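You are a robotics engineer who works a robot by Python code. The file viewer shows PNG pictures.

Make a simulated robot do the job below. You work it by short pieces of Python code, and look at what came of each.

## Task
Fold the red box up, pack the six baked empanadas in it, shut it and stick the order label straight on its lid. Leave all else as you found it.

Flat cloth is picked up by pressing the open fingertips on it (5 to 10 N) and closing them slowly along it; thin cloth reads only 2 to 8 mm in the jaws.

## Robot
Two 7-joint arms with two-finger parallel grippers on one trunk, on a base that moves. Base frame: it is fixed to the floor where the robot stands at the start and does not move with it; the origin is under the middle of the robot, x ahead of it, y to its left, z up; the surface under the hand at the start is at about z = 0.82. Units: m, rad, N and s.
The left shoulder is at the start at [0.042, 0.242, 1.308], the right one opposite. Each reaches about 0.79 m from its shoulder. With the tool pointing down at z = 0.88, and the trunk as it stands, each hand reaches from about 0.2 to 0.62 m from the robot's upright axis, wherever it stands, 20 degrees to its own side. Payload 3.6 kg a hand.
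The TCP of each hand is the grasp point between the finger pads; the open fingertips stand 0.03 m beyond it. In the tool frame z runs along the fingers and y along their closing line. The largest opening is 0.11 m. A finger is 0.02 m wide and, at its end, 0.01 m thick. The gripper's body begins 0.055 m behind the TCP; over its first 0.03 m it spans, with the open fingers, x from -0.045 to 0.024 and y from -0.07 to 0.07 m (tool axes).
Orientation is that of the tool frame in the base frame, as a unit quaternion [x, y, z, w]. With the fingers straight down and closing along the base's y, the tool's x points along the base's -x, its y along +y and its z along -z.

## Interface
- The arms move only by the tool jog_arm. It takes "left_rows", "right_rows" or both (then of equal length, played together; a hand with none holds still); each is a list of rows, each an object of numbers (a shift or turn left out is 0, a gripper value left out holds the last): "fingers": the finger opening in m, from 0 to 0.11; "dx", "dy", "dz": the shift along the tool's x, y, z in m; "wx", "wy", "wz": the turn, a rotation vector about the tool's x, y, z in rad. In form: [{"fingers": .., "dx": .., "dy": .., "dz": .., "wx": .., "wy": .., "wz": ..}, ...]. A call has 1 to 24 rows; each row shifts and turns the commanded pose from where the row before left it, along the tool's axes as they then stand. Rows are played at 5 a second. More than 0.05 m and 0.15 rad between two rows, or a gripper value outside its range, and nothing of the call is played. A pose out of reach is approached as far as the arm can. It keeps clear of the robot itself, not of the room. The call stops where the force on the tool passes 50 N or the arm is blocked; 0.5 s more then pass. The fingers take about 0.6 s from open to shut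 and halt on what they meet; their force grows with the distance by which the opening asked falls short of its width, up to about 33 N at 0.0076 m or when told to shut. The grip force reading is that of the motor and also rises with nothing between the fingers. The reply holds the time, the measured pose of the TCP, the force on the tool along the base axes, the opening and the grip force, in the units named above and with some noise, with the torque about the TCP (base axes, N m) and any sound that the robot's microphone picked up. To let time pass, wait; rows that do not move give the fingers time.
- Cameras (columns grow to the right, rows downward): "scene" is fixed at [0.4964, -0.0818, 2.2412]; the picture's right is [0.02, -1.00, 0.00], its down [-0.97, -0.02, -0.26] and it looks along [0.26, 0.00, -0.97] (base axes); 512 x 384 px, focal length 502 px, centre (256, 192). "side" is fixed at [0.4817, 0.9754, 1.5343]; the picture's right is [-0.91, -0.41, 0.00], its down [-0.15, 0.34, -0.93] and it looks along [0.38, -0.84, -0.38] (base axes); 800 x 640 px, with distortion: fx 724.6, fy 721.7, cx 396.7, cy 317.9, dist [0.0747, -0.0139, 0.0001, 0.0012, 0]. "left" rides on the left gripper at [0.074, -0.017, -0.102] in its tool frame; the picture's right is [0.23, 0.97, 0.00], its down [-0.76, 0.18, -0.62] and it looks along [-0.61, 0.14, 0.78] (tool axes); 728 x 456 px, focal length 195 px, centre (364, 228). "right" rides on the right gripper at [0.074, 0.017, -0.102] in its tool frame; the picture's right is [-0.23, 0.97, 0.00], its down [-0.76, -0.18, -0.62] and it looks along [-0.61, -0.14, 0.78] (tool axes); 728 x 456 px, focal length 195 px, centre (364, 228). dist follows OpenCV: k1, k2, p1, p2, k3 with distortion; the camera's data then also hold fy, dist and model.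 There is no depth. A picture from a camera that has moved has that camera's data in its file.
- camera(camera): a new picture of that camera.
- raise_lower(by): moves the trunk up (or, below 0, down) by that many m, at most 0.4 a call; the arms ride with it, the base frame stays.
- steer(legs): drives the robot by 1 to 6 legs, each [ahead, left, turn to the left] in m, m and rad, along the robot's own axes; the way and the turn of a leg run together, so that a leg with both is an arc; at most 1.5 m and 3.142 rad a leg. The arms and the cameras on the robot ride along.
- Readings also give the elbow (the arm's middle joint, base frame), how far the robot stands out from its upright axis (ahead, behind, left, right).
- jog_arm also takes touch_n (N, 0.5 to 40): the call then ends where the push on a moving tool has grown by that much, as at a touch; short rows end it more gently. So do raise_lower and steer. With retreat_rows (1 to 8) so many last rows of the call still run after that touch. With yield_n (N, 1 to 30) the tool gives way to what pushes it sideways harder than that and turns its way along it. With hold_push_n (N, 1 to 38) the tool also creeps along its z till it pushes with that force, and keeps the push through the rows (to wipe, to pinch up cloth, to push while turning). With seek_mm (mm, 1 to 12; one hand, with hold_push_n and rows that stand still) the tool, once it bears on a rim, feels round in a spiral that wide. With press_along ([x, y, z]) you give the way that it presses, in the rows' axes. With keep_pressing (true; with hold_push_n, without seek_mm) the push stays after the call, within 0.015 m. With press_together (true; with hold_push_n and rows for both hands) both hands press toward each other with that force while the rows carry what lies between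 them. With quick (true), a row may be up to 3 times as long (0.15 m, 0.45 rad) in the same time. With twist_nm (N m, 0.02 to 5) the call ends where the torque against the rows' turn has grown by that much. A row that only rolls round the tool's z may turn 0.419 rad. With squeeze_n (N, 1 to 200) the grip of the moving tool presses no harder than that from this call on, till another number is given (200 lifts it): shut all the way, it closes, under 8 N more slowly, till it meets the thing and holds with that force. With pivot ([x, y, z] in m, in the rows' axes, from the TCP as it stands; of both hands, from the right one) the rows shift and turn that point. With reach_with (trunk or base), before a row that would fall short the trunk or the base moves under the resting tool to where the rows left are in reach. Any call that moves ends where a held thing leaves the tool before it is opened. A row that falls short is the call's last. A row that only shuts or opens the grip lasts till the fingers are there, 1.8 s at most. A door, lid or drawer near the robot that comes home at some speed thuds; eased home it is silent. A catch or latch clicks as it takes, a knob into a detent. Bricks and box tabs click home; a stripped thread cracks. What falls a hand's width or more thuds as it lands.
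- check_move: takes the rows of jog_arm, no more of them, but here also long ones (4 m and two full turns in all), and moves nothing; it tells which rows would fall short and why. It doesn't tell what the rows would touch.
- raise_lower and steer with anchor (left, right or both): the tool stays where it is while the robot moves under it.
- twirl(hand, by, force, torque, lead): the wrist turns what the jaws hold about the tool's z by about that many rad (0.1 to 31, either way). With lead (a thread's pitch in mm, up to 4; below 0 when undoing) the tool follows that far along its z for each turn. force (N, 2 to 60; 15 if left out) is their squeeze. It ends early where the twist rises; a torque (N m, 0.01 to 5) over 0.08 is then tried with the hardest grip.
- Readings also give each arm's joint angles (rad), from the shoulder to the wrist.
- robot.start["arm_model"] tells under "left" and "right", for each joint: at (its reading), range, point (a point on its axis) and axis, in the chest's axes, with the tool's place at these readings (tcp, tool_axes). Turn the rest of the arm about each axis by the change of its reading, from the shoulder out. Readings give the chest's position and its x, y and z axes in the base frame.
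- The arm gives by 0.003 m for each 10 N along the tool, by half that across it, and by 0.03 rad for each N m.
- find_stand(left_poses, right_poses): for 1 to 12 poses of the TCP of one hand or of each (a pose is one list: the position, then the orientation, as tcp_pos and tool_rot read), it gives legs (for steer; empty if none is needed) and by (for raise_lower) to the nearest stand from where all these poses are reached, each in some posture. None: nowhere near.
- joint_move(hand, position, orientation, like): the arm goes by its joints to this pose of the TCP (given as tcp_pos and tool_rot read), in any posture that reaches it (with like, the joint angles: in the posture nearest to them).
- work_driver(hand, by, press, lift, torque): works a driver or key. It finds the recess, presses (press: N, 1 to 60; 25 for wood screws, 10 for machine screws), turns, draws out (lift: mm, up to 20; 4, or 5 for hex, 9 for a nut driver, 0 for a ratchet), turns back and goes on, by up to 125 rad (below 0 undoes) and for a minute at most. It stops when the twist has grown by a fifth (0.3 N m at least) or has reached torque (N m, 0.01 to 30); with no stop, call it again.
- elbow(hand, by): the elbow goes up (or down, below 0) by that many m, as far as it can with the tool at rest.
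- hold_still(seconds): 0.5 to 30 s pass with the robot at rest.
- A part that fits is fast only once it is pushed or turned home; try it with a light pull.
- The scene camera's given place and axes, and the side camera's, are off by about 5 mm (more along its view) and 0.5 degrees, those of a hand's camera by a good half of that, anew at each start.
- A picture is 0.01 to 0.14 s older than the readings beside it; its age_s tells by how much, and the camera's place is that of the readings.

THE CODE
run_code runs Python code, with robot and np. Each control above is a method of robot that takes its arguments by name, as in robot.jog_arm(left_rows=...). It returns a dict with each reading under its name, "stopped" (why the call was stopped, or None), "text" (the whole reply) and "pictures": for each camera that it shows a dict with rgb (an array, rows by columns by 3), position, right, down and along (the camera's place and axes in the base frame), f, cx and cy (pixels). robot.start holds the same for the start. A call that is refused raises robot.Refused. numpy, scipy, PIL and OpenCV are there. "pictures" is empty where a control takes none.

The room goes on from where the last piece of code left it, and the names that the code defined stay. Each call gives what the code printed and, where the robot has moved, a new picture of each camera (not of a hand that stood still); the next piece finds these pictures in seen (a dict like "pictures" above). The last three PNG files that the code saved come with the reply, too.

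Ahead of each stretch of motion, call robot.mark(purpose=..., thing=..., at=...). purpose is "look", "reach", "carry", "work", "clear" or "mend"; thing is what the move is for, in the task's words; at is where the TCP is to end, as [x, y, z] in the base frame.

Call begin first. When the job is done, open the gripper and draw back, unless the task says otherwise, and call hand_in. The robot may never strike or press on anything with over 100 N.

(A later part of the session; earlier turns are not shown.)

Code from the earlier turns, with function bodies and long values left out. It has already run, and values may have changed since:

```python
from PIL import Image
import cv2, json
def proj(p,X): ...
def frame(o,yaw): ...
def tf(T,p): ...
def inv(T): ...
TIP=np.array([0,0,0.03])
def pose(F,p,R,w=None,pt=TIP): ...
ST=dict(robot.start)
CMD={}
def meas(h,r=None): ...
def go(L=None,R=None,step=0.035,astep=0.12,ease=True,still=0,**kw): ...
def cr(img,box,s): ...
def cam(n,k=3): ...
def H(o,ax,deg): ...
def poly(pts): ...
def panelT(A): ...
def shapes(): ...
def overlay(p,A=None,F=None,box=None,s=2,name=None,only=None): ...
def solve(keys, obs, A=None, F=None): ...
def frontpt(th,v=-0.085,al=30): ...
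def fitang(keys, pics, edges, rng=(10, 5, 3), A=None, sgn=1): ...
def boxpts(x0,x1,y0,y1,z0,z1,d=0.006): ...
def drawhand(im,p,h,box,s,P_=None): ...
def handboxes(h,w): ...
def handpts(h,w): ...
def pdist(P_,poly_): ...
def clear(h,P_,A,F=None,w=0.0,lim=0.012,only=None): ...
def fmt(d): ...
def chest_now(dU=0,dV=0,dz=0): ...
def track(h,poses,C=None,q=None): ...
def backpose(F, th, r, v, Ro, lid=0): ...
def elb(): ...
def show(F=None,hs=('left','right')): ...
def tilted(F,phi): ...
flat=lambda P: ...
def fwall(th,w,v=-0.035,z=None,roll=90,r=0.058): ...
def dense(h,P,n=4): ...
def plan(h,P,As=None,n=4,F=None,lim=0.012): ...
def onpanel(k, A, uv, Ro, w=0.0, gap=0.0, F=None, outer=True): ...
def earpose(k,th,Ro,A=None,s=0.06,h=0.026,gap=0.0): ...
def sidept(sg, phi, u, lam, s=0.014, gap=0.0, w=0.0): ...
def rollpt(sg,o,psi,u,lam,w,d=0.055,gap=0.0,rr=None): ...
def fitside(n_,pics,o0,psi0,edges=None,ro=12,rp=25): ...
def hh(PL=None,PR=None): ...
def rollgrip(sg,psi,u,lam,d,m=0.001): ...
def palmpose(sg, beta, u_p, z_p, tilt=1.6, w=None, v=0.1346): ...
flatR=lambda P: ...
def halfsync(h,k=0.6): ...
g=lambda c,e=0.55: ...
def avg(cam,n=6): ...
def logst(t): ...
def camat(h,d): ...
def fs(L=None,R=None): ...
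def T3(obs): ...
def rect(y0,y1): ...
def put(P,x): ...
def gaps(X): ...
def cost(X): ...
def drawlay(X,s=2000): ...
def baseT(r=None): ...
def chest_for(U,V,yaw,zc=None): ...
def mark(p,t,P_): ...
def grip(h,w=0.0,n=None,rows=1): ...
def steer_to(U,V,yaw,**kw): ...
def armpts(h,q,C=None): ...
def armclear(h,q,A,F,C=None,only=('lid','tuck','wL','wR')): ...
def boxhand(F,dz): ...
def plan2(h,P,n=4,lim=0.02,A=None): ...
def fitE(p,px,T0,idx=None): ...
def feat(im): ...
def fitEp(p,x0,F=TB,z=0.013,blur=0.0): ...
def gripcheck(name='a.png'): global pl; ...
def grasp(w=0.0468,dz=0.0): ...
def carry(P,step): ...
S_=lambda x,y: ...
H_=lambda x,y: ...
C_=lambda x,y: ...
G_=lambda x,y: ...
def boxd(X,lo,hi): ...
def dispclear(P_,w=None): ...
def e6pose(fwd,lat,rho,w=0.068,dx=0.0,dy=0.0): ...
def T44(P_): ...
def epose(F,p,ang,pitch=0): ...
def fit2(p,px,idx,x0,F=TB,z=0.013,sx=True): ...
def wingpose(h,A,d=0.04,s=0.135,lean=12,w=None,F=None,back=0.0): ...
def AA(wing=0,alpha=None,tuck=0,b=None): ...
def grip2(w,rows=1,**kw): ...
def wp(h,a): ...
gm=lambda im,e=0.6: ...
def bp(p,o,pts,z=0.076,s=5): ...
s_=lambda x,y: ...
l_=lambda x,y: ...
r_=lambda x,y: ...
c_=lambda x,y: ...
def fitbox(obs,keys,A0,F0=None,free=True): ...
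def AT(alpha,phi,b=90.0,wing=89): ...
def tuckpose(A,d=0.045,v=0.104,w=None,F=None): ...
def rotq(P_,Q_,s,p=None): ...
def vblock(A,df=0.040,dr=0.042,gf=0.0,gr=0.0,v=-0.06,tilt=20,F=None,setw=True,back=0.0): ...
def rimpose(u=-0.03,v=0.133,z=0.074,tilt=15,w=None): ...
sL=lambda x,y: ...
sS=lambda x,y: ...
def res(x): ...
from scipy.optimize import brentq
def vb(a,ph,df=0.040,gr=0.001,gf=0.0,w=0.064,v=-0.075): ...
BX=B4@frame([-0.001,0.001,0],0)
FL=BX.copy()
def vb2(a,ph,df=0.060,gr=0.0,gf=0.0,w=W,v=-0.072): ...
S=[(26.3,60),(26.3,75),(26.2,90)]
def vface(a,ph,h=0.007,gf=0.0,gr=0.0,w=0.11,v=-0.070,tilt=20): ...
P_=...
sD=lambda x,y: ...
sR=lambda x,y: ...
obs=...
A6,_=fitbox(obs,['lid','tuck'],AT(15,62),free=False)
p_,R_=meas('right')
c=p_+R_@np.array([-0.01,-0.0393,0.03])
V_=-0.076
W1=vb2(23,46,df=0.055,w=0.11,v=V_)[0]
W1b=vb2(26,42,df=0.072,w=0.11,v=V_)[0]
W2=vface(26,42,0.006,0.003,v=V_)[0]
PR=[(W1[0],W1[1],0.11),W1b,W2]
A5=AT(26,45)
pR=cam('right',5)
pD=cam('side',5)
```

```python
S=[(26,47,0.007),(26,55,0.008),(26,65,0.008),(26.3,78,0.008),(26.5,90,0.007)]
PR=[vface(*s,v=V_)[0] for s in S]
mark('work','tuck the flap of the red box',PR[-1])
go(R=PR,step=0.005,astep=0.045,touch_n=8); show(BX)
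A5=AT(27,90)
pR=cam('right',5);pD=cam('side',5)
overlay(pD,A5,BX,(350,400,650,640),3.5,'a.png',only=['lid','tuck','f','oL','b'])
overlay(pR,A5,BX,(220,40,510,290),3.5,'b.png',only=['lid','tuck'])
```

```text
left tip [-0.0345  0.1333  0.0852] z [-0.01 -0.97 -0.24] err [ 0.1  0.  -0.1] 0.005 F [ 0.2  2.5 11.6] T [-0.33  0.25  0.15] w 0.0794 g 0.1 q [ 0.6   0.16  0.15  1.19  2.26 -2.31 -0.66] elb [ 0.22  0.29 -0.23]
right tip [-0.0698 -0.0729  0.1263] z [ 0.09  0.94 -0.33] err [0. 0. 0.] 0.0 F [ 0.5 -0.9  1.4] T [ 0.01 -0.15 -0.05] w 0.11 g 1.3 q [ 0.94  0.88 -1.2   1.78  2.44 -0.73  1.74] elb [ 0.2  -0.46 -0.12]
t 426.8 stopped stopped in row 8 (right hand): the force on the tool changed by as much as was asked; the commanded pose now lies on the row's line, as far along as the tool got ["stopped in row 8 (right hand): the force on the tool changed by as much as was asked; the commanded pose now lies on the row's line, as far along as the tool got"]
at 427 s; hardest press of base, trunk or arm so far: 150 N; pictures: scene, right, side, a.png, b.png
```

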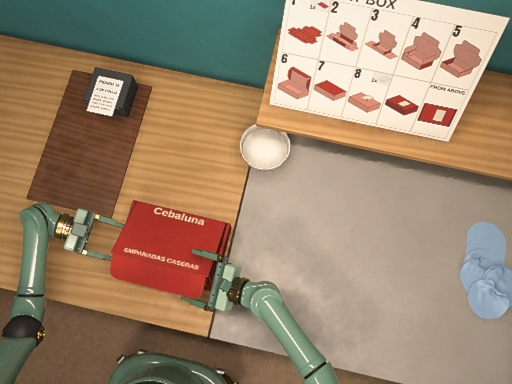

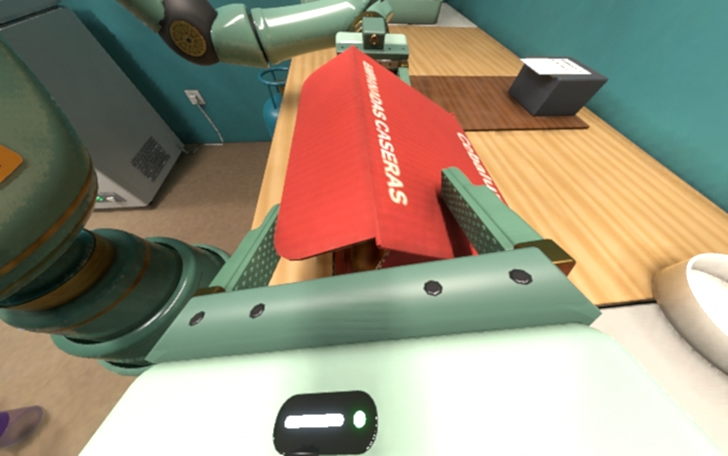

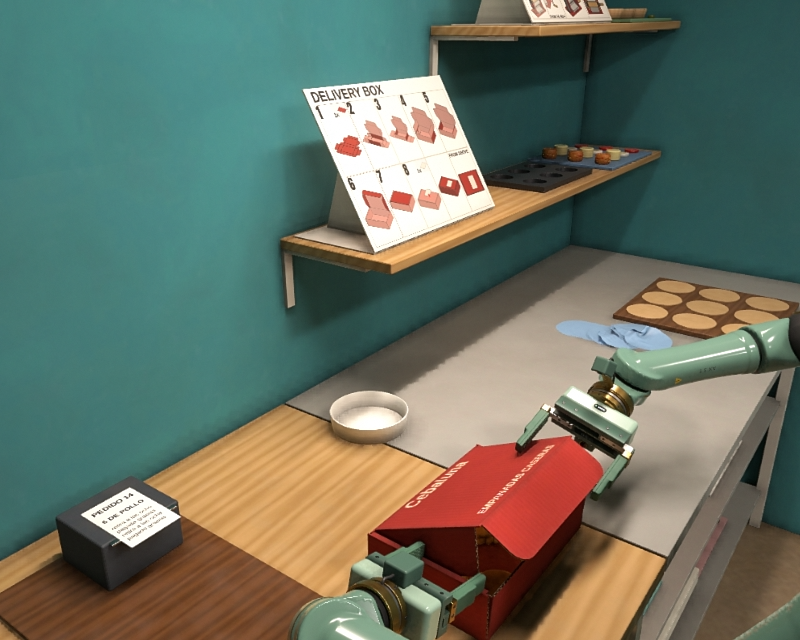

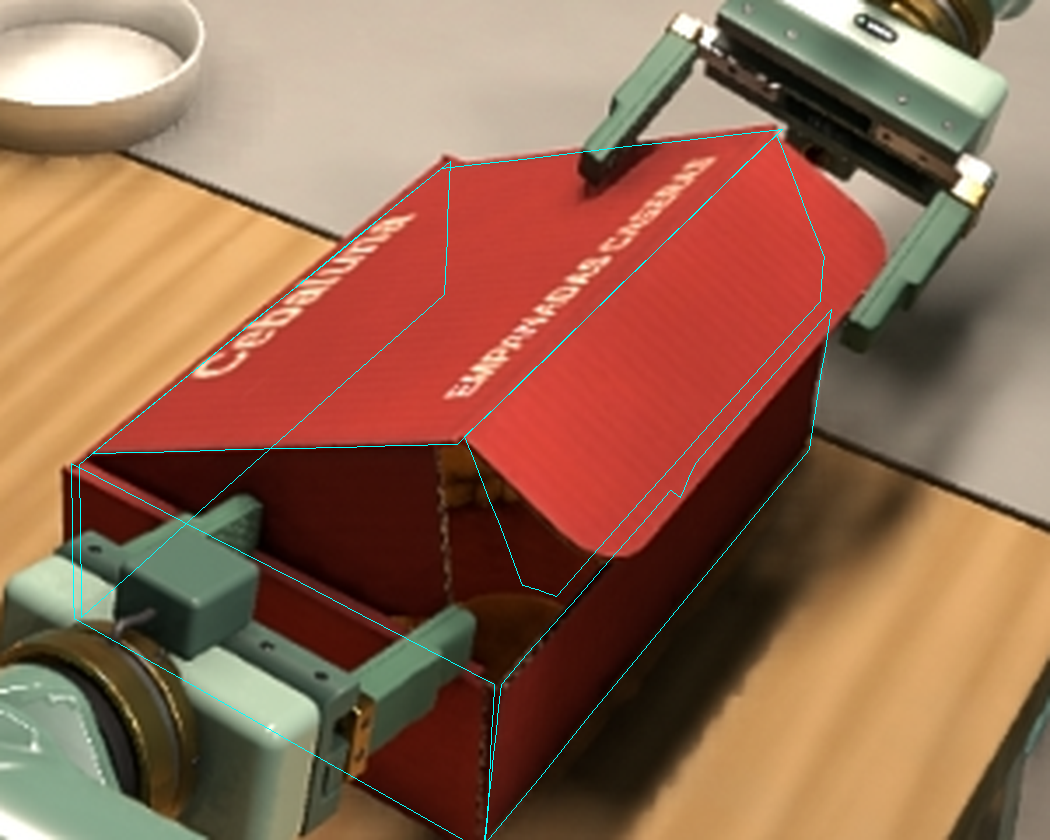

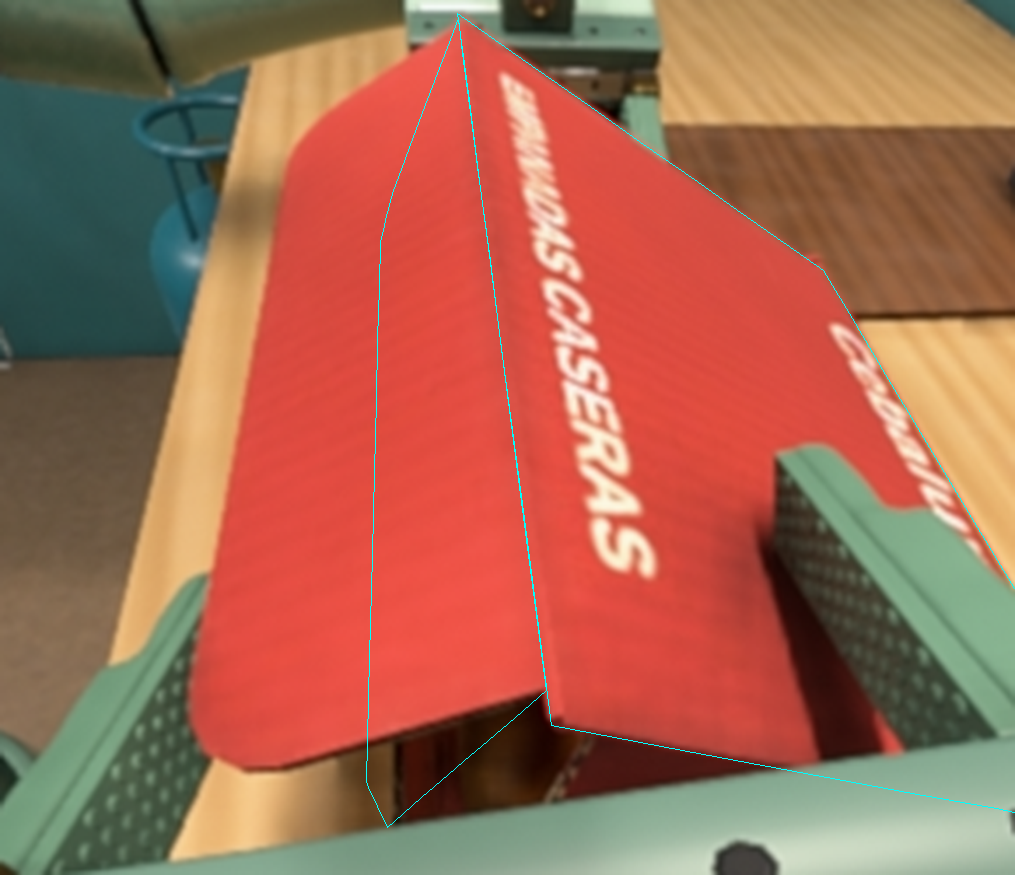

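```python
pR=cam('right',7);pD=cam('side',7);pS=cam('scene',5)
A7=AT(27,55)
overlay(pR,A7,BX,(240,160,400,290),6.5,'a.png',only=['lid','tuck'])
overlay(pD,A7,BX,(500,400,650,530),6.5,'b.png',only=['lid','tuck'])
overlay(pS,A7,BX,(90,185,250,320),6,'c.png',only=['lid','tuck','oL','oR','b'])
p_,R_=meas('right')
for ph in (50,52,55,58):
    T=panelT(AT(27,ph)); print(ph,[np.round(R_.T@(tf(BX@T['tuck'],[0.4105,v,0])-p_),4).tolist() for v in (-0.076,-0.108)])
print(np.round(inv(BX)[:3,:3]@R_,3)); print(ST['text'])
```

```text
50 [[0.02, -0.058, 0.0192], [0.0091, -0.0579, -0.0109]]
52 [[0.0178, -0.0578, 0.02], [0.0069, -0.0577, -0.0101]]
55 [[0.0146, -0.0572, 0.0212], [0.0036, -0.0571, -0.0089]]
58 [[0.0113, -0.0564, 0.0224], [0.0004, -0.0563, -0.0077]]
[[-0.239  0.967  0.091]
 [ 0.342 -0.004  0.94 ]
 [ 0.909  0.255 -0.33 ]]
t: 426.8
left_tcp_pos: [0.7234, 0.3134, 0.9125]
left_tool_rot: [0.622, 0.484, -0.485, 0.379]
left_ft_force: [0.8, 2.4, 11.6]
left_still pressing with: 12
left_ft_torque: [-0.26, 0.32, 0.15]
left_width: 0.0794
left_gripper_force: 0.1
left_joint angles: [0.602, 0.159, 0.15, 1.192, 2.265, -2.307, -0.665]
left_elbow: [0.4818, 0.4918, 0.9549]
right_tcp_pos: [0.6251, 0.0659, 0.9562]
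right_tool_rot: [0.592, 0.56, 0.512, -0.269]
right_ft_force: [0.3, -1.0, 1.4]
right_ft_torque: [-0.03, -0.15, -0.05]
right_width: 0.11
right_gripper_force: 1.3
right_joint angles: [0.942, 0.876, -1.197, 1.775, 2.436, -0.731, 1.737]
right_elbow: [0.3218, -0.2494, 1.0732]
right joints allow a turn about the tool's z of: [1.571, -5.236]
trunk travel left (down, up): [-0.328, 0.435]
robot x, y, heading: [0.1937, 0.2501, -0.209]
stands out: [0.574, 0.281, 0.409, 0.538]
chest position: [0.2348, 0.2435, 1.2143]
chest axes: [[0.9705, -0.2072, -0.1229], [0.2088, 0.9779, 0.0002], [0.1201, -0.0259, 0.9924]]
hardest press of base, trunk or arm so far: 150 N
stops so far: 1
stopped in row 8 (right hand): the force on the tool changed by as much as was asked; the commanded pose now lies on the row's line, as far along as the tool got
at 427 s; hardest press of base, trunk or arm so far: 150 N; pictures: a.png, b.png, c.png
```

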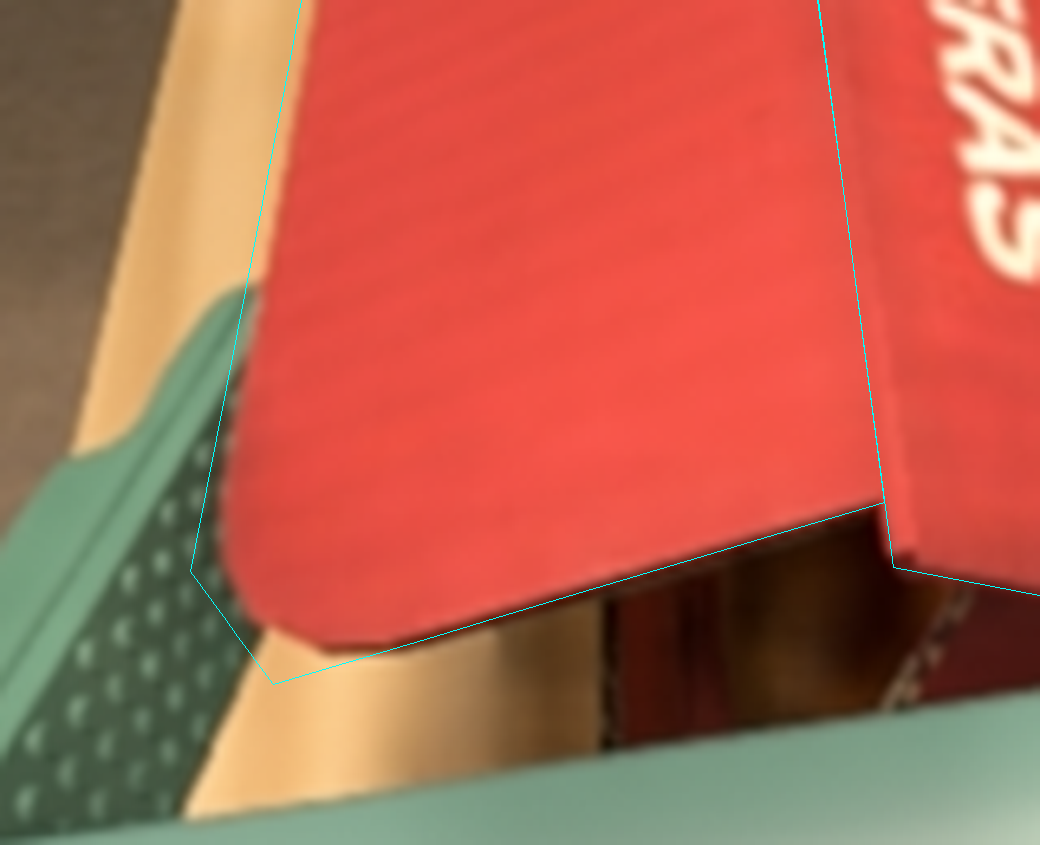

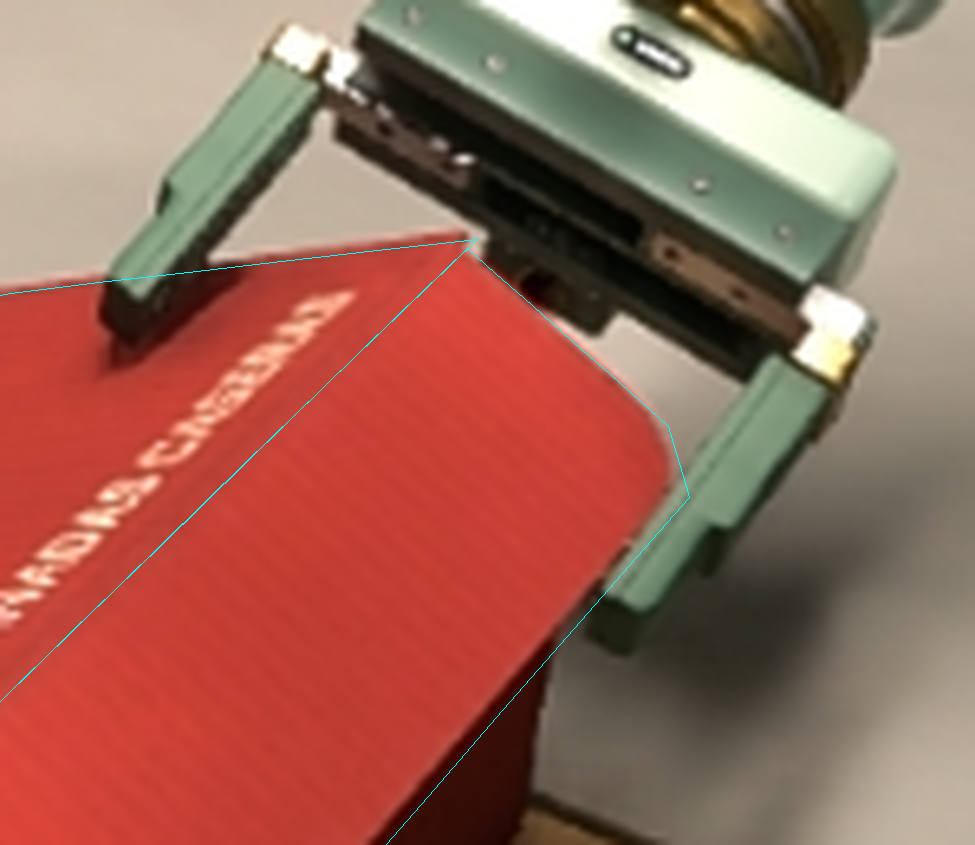

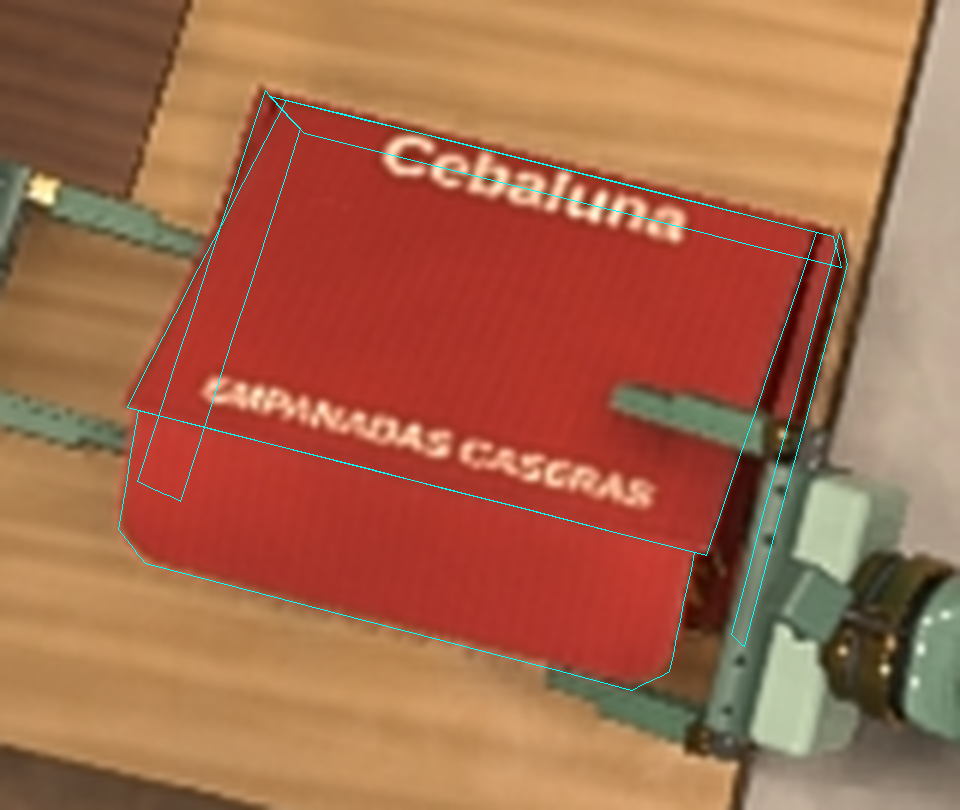

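```python
LT=0.4085
def vface(a,ph,h=0.007,gf=0.0,gr=-0.002,w=0.11,v=-0.073,tilt=20):
    A=AT(a,ph); T=panelT(A); E=tf(T['tuck'],[LT,v,0]); Li=inv(T['lid'])
    def ab(th):
        y=np.array([np.cos(th),0,np.sin(th)]); x=np.array([-np.sin(th),0,np.cos(th)]); a_=E-h*x-gf*y; return a_,a_+w*y,x,y
    th=brentq(lambda t:tf(Li,ab(t)[1])[2]+gr,-0.6,0.9); a_,b_,x,y=ab(th); z=np.array([0,1.,0]); t=np.radians(tilt)
    x,z=x*np.cos(t)+z*np.sin(t),z*np.cos(t)-x*np.sin(t); Rm=np.c_[x,np.cross(z,x),z]
    P_=pose(FL,(a_+b_)/2,Rm,None,pt=[-0.01,0,0.03]); return P_,np.degrees(th),a_,b_,A
Q1=vface(27,50,0.020,0.0035)[0]; Q2=vface(27,46,0.005,0.002)[0]
print([np.round(tf(inv(BX),q[0]+q[1]@TIP),4) for q in (CMD['right'],Q1,Q2)])
mark('mend','flap of the red box',Q2)
go(R=[Q1,Q2],step=0.007,astep=0.07); show(BX)
pR=cam('right',7);pD=cam('side',7)
A7=AT(27,46)
overlay(pR,A7,BX,(240,160,400,290),6.5,'a.png',only=['lid','tuck'])
overlay(pD,A7,BX,(500,400,650,530),6.5,'b.png',only=['lid','tuck'])
```

```text
[array([-0.0698, -0.0729,  0.1263]), array([-0.0773, -0.0696,  0.1319]), array([-0.0784, -0.0696,  0.1423])]
left tip [-0.0345  0.1331  0.0852] z [-0.01 -0.97 -0.24] err [ 0.1 -0.2 -0.1] 0.005 F [ 0.7  1.2 13.7] T [-0.35  0.23  0.08] w 0.0794 g 0.0 q [ 0.6   0.16  0.15  1.19  2.26 -2.31 -0.66] elb [ 0.22  0.29 -0.23]
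right tip [-0.0792 -0.0691  0.1411] z [ 0.01  0.94 -0.35] err [-0.9  0.5 -1.1] 0.007 F [-0.7  0.   0.4] T [-0.01 -0.03 -0.01] w 0.1096 g 0.0 q [ 1.04  0.88 -1.27  1.77  2.51 -0.81  1.99] elb [ 0.21 -0.46 -0.1 ]
t 428.1 stopped None []
at 428 s; hardest press of base, trunk or arm so far: 150 N; pictures: scene, right, side, a.png, b.png
```

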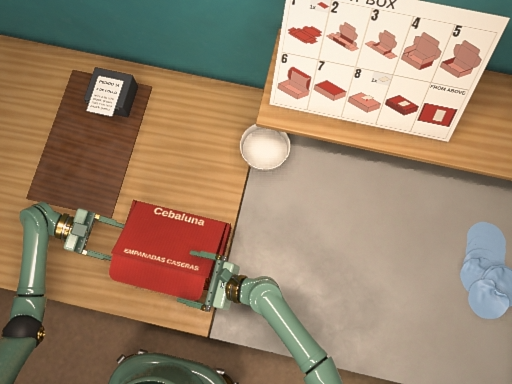

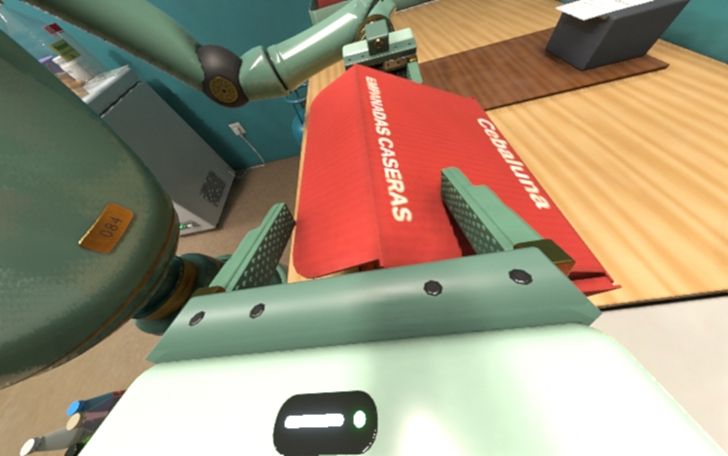

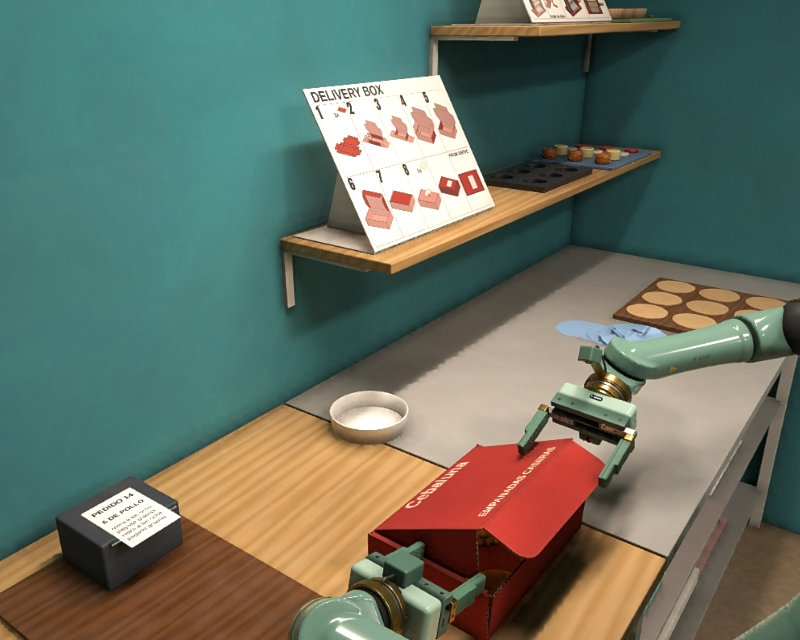

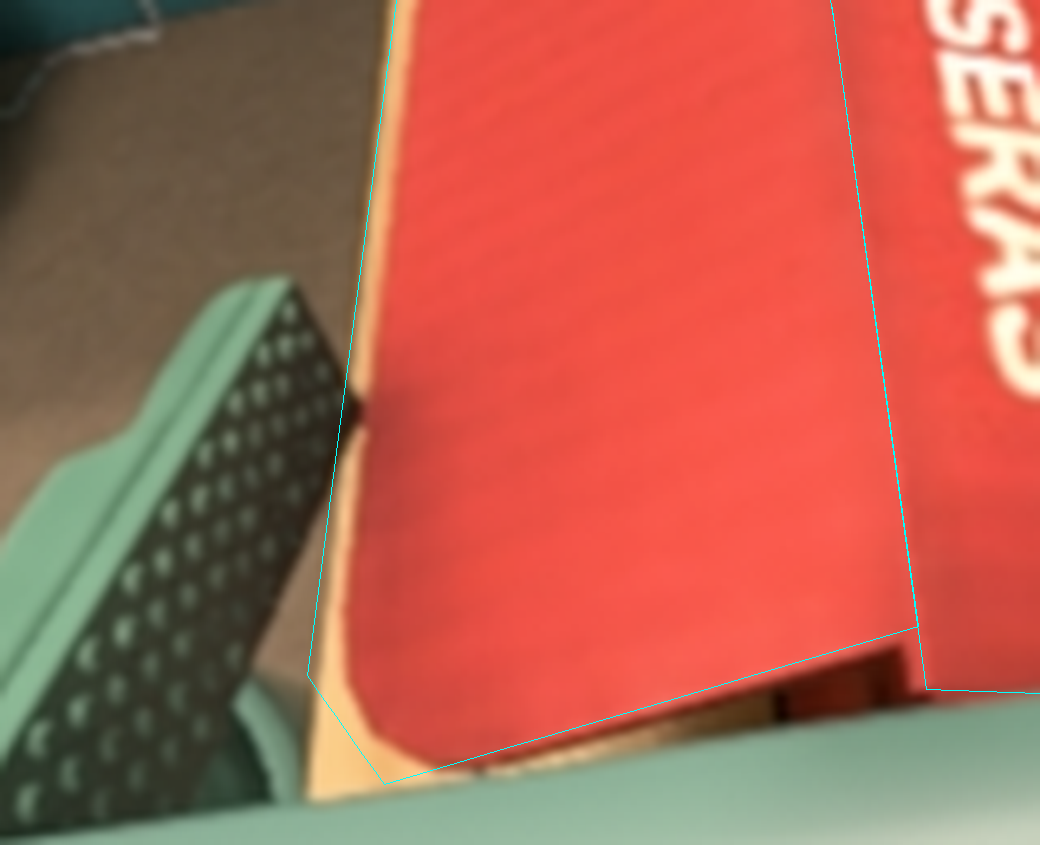

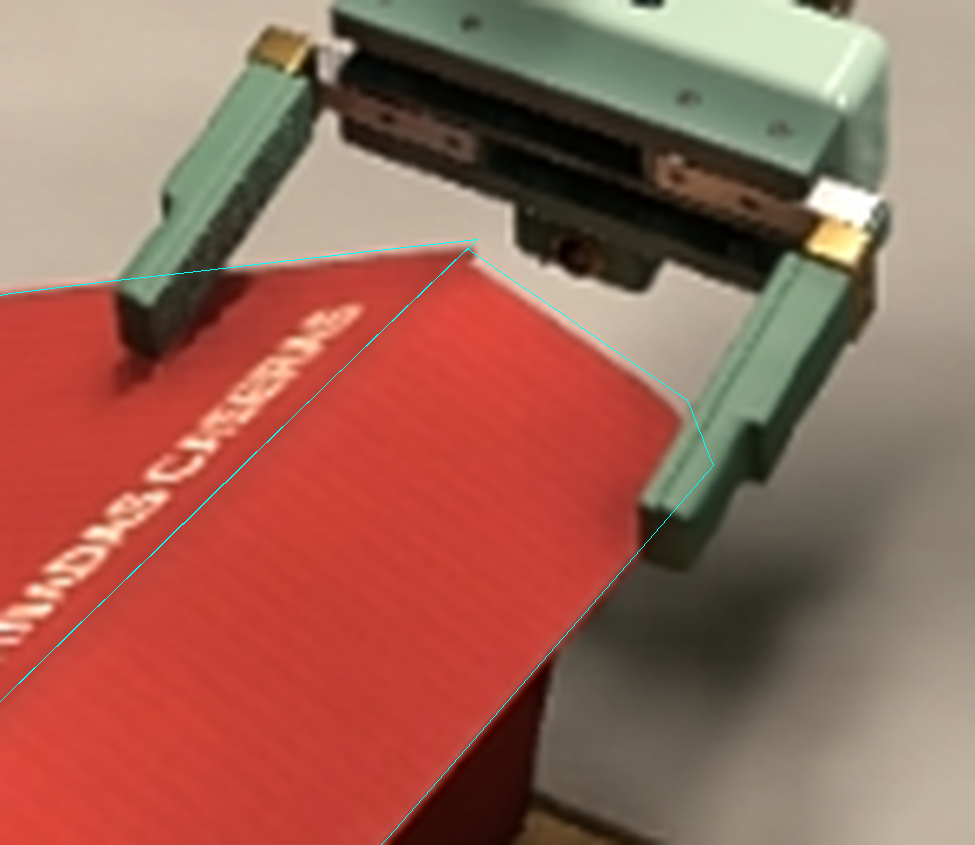

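```python
S=[(27,47,0.0075,-0.0005),(27,56,0.0075,-0.0015),(27,66,0.008,-0.002),(27,76,0.008,-0.002)]
PR=[vface(*s)[0] for s in S]
print([np.round(tf(inv(BX),q[0]+q[1]@TIP),4) for q in PR])
mark('work','tuck the flap of the red box',PR[-1])
go(R=PR,step=0.004,astep=0.04,touch_n=14); show(BX)
pR=cam('right',7);pD=cam('side',7)
A7=AT(27,76)
overlay(pR,A7,BX,(220,40,510,290),3.5,'a.png',only=['lid','tuck'])
overlay(pD,A7,BX,(450,400,650,600),5,'b.png',only=['lid','tuck'])
```

```text
[array([-0.0756, -0.0696,  0.1398]), array([-0.0711, -0.0696,  0.1338]), array([-0.0651, -0.0696,  0.1272]), array([-0.058 , -0.0696,  0.1211])]
left tip [-0.0344  0.1318  0.0849] z [-0.01 -0.97 -0.24] err [ 0.2 -1.5 -0.4] 0.005 F [ 0.8  2.7 10.8] T [-0.35  0.3   0.11] w 0.0794 g 0.1 q [ 0.6   0.16  0.15  1.19  2.26 -2.31 -0.66] elb [ 0.22  0.29 -0.23]
right tip [-0.0594 -0.069   0.1227] z [ 0.07  0.94 -0.34] err [-1.2  0.6  1.6] 0.011 F [-4.4 -1.7  3.6] T [ 0.07 -0.15  0.17] w 0.1098 g 1.4 q [ 0.96  0.83 -1.2   1.7   2.47 -0.8   1.77] elb [ 0.22 -0.45 -0.12]
t 430.3 stopped None []
at 430 s; hardest press of base, trunk or arm so far: 150 N; pictures: scene, right, side, a.png, b.png
```

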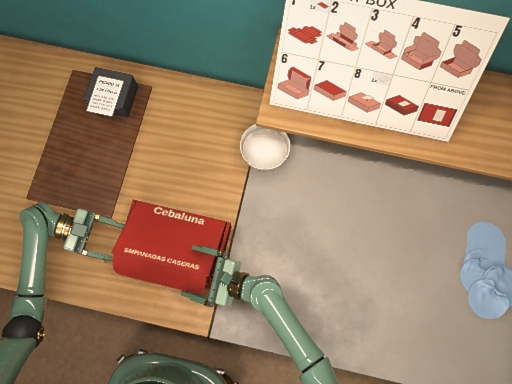

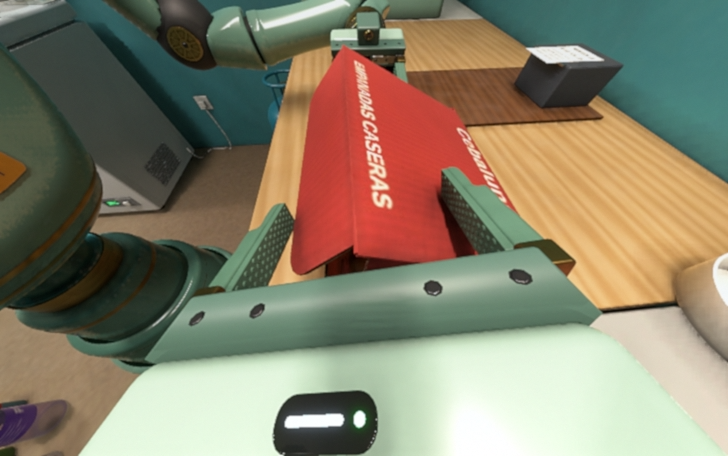

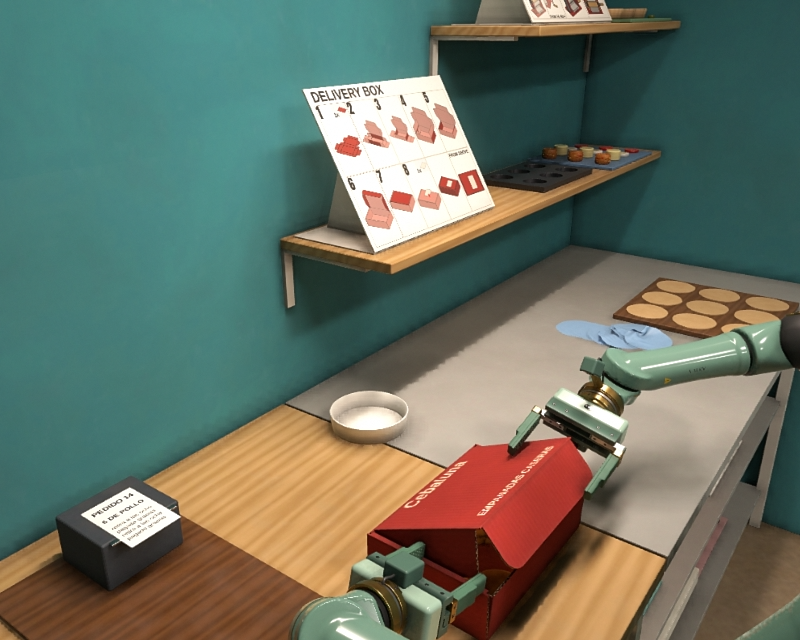

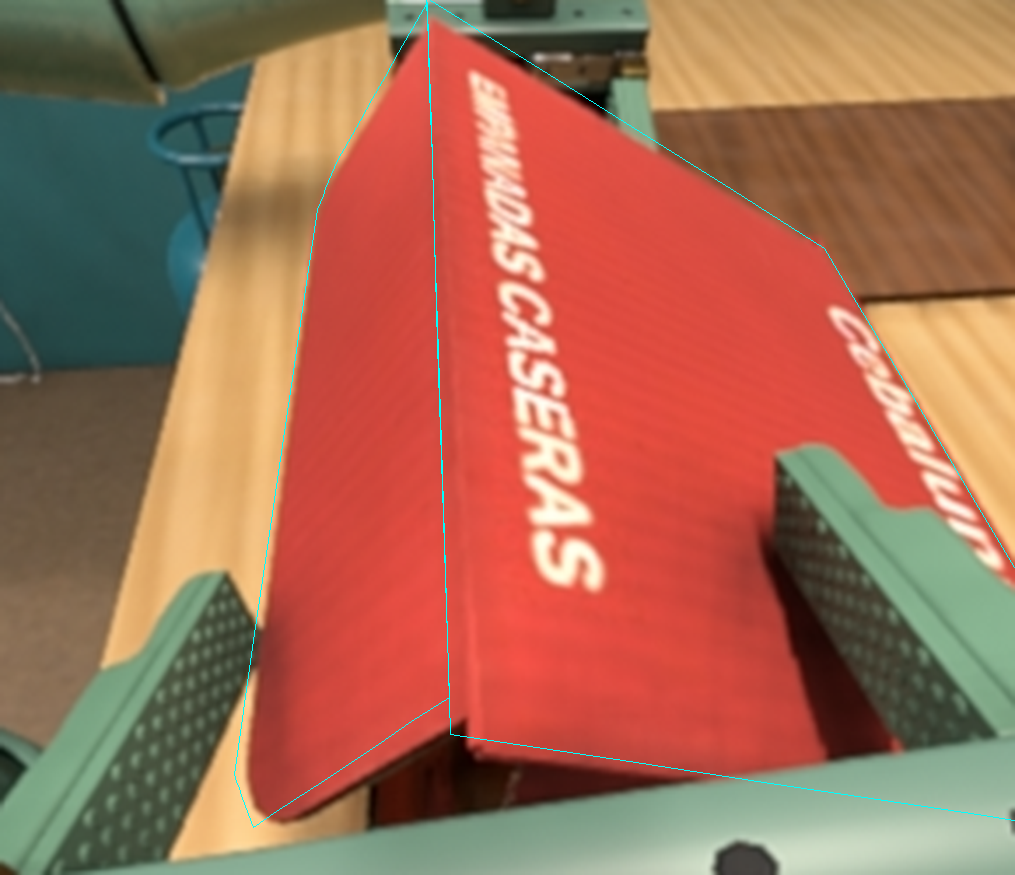

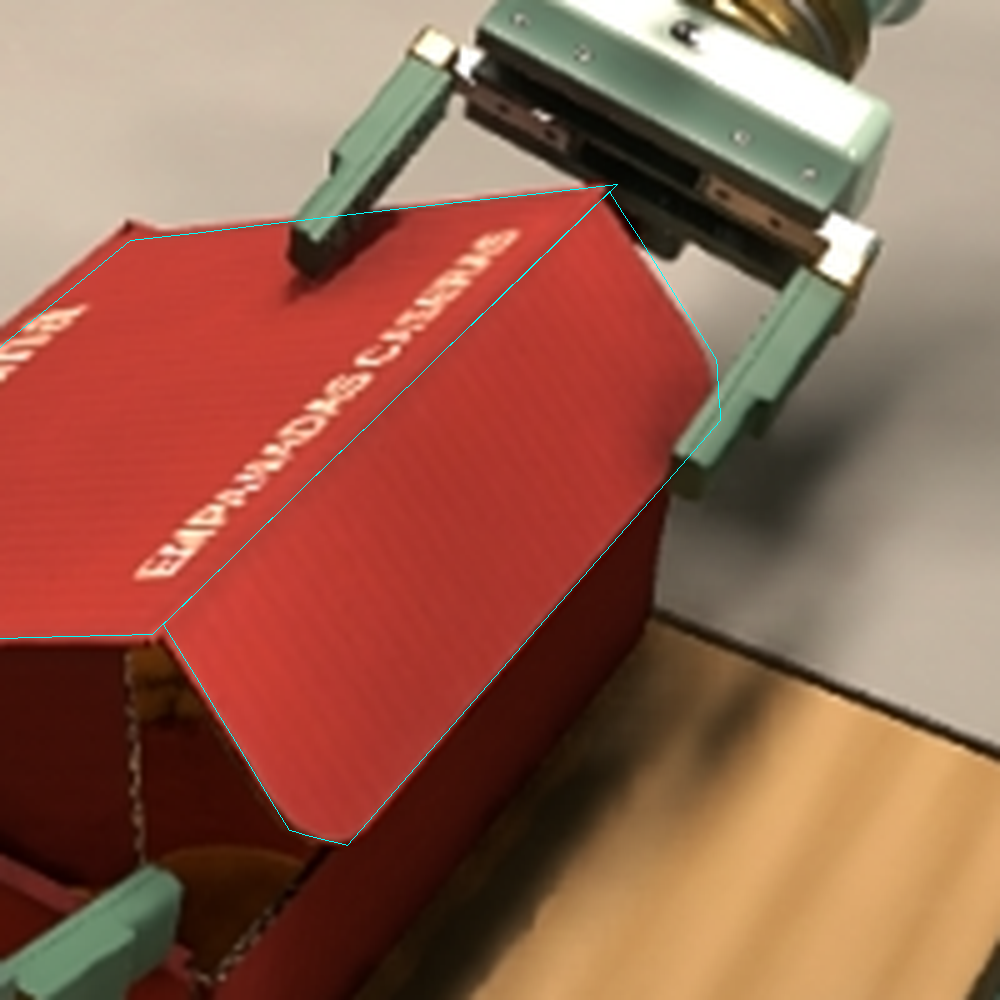

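```python
def drawpts(p,box,s,pts,name,e=0.7):
    im=cr(gm(p['rgb'],e),box,s).copy()
    for X,c in pts:
        uv=(proj(p,np.array(X))-box[:2])*s; cv2.circle(im,(int(uv[0]),int(uv[1])),3,c,-1)
    Image.fromarray(im).save(name)
p_,R_=meas('right'); pts=[(p_+R_@np.array([x,-0.055,0.03]),(255,255,0)) for x in (-0.01,-0.005,0,0.005,0.01)]
drawpts(pR,(265,195,315,260),14,pts,'a.png'); drawpts(pD,(565,465,615,510),18,pts,'b.png')
```

```text
at 430 s; hardest press of base, trunk or arm so far: 150 N; pictures: a.png, b.png
```

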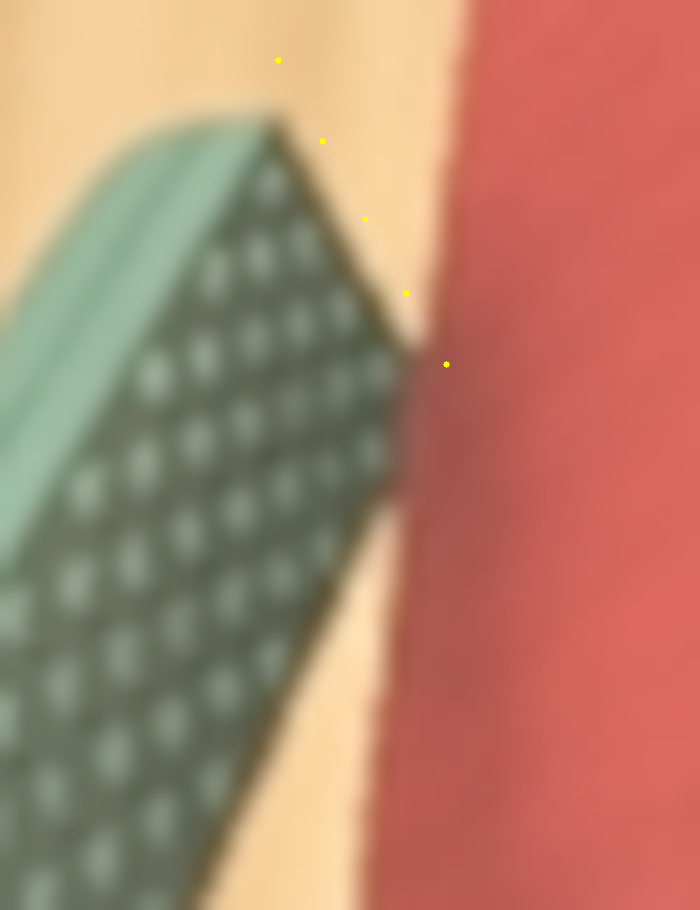

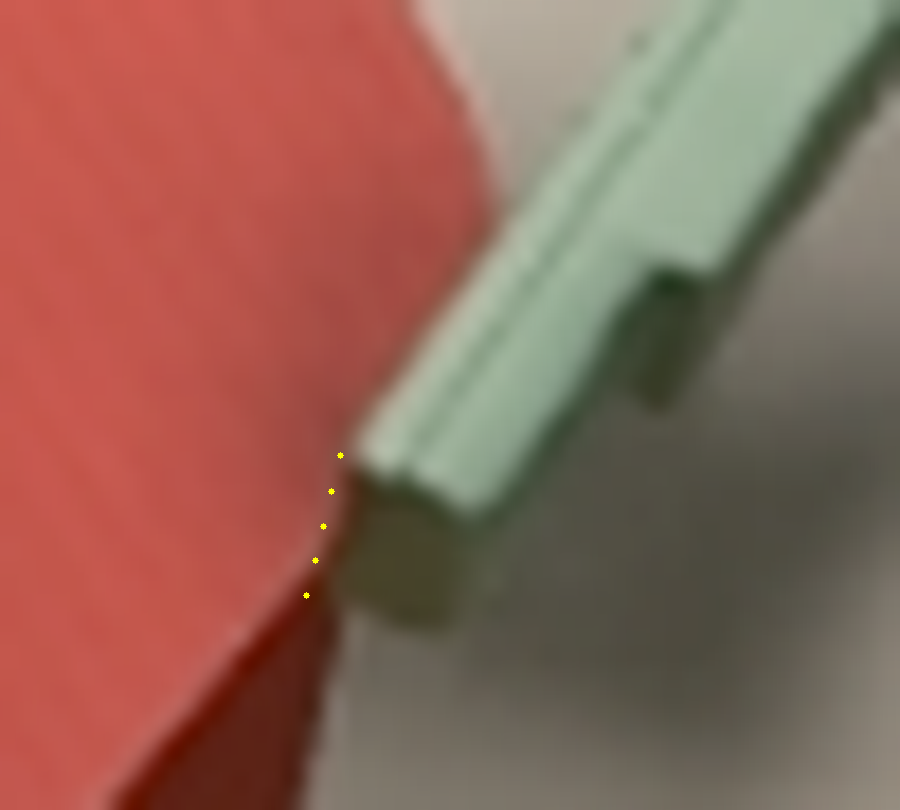

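```python
C_=frame([0,0.135,0],0); BX=BX@C_@frame([0.0003,0,0],np.radians(0.35))@inv(C_); FL=BX.copy(); FL[2,3]-=0.0012
S=[(27.2,88,0.009,-0.001),(27.2,98,0.008,-0.001),(27,107,0.006,-0.001)]
PR=[vface(*s)[0] for s in S]
for s in S:
    P_,th,a_,b_,A=vface(*s); print(np.round(a_[[0,2]],4),np.round(b_[[0,2]],4),{k:round(float(d)*1000,1) for k,d in clear('right',P_,A,FL,w=0.11,lim=0.015).items()})
mark('work','tuck the flap of the red box',PR[-1])
go(R=PR,step=0.005,astep=0.04,touch_n=12); show(BX)
pR=cam('right',7);pD=cam('side',7);pS=cam('scene',5)
A7=AT(26,106)
overlay(pR,A7,BX,(220,20,510,290),3.3,'a.png',only=['lid','tuck','f'])
overlay(pD,A7,BX,(440,400,650,630),4.5,'b.png',only=['lid','tuck','f'])
overlay(pS,A7,BX,(90,185,250,320),6,'c.png',only=['lid','tuck','oL','oR','b','f'])
```

```text
[-0.0995  0.0933] [0.0073 0.1197] {'fin:lid': 0.0, 'fin:tuck': 0.0, 'body:lid': 14.8, 'body:wR': 14.3}
[-0.0896  0.0891] [0.0175 0.1145] {'fin:f': 11.5, 'fin:lid': 0.0, 'fin:tuck': 0.0, 'body:lid': 14.2, 'body:wR': 11.6}
[-0.0805  0.0874] [0.0274 0.1091] {'fin:f': 10.8, 'fin:lid': 0.0, 'fin:tuck': 0.0, 'fin:wR': 12.5, 'body:lid': 14.3, 'body:wR': 11.4}
left tip [-0.0345  0.1329  0.0846] z [-0.02 -0.97 -0.24] err [ 0.4 -0.6 -0.8] 0.025 F [-1.3  0.8 12.7] T [-0.33 -0.51  0.05] w 0.0794 g 0.1 q [ 0.6   0.15  0.16  1.19  2.26 -2.31 -0.69] elb [ 0.22  0.29 -0.24]
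right tip [-0.0334 -0.0703  0.1119] z [ 0.06  0.94 -0.32] err [0. 0. 0.] 0.0 F [-1.8 -0.6  1.4] T [-0.02 -0.14  0.17] w 0.1098 g 1.1 q [ 0.96  0.75 -1.15  1.54  2.54 -0.91  1.69] elb [ 0.23 -0.43 -0.13]
t 432.6 stopped stopped in row 8 (right hand): the force on the tool changed by as much as was asked; the commanded pose now lies on the row's line, as far along as the tool got ["stopped in row 8 (right hand): the force on the tool changed by as much as was asked; the commanded pose now lies on the row's line, as far along as the tool got"]
at 433 s; hardest press of base, trunk or arm so far: 150 N; pictures: scene, right, left, side, a.png, b.png, c.png
```

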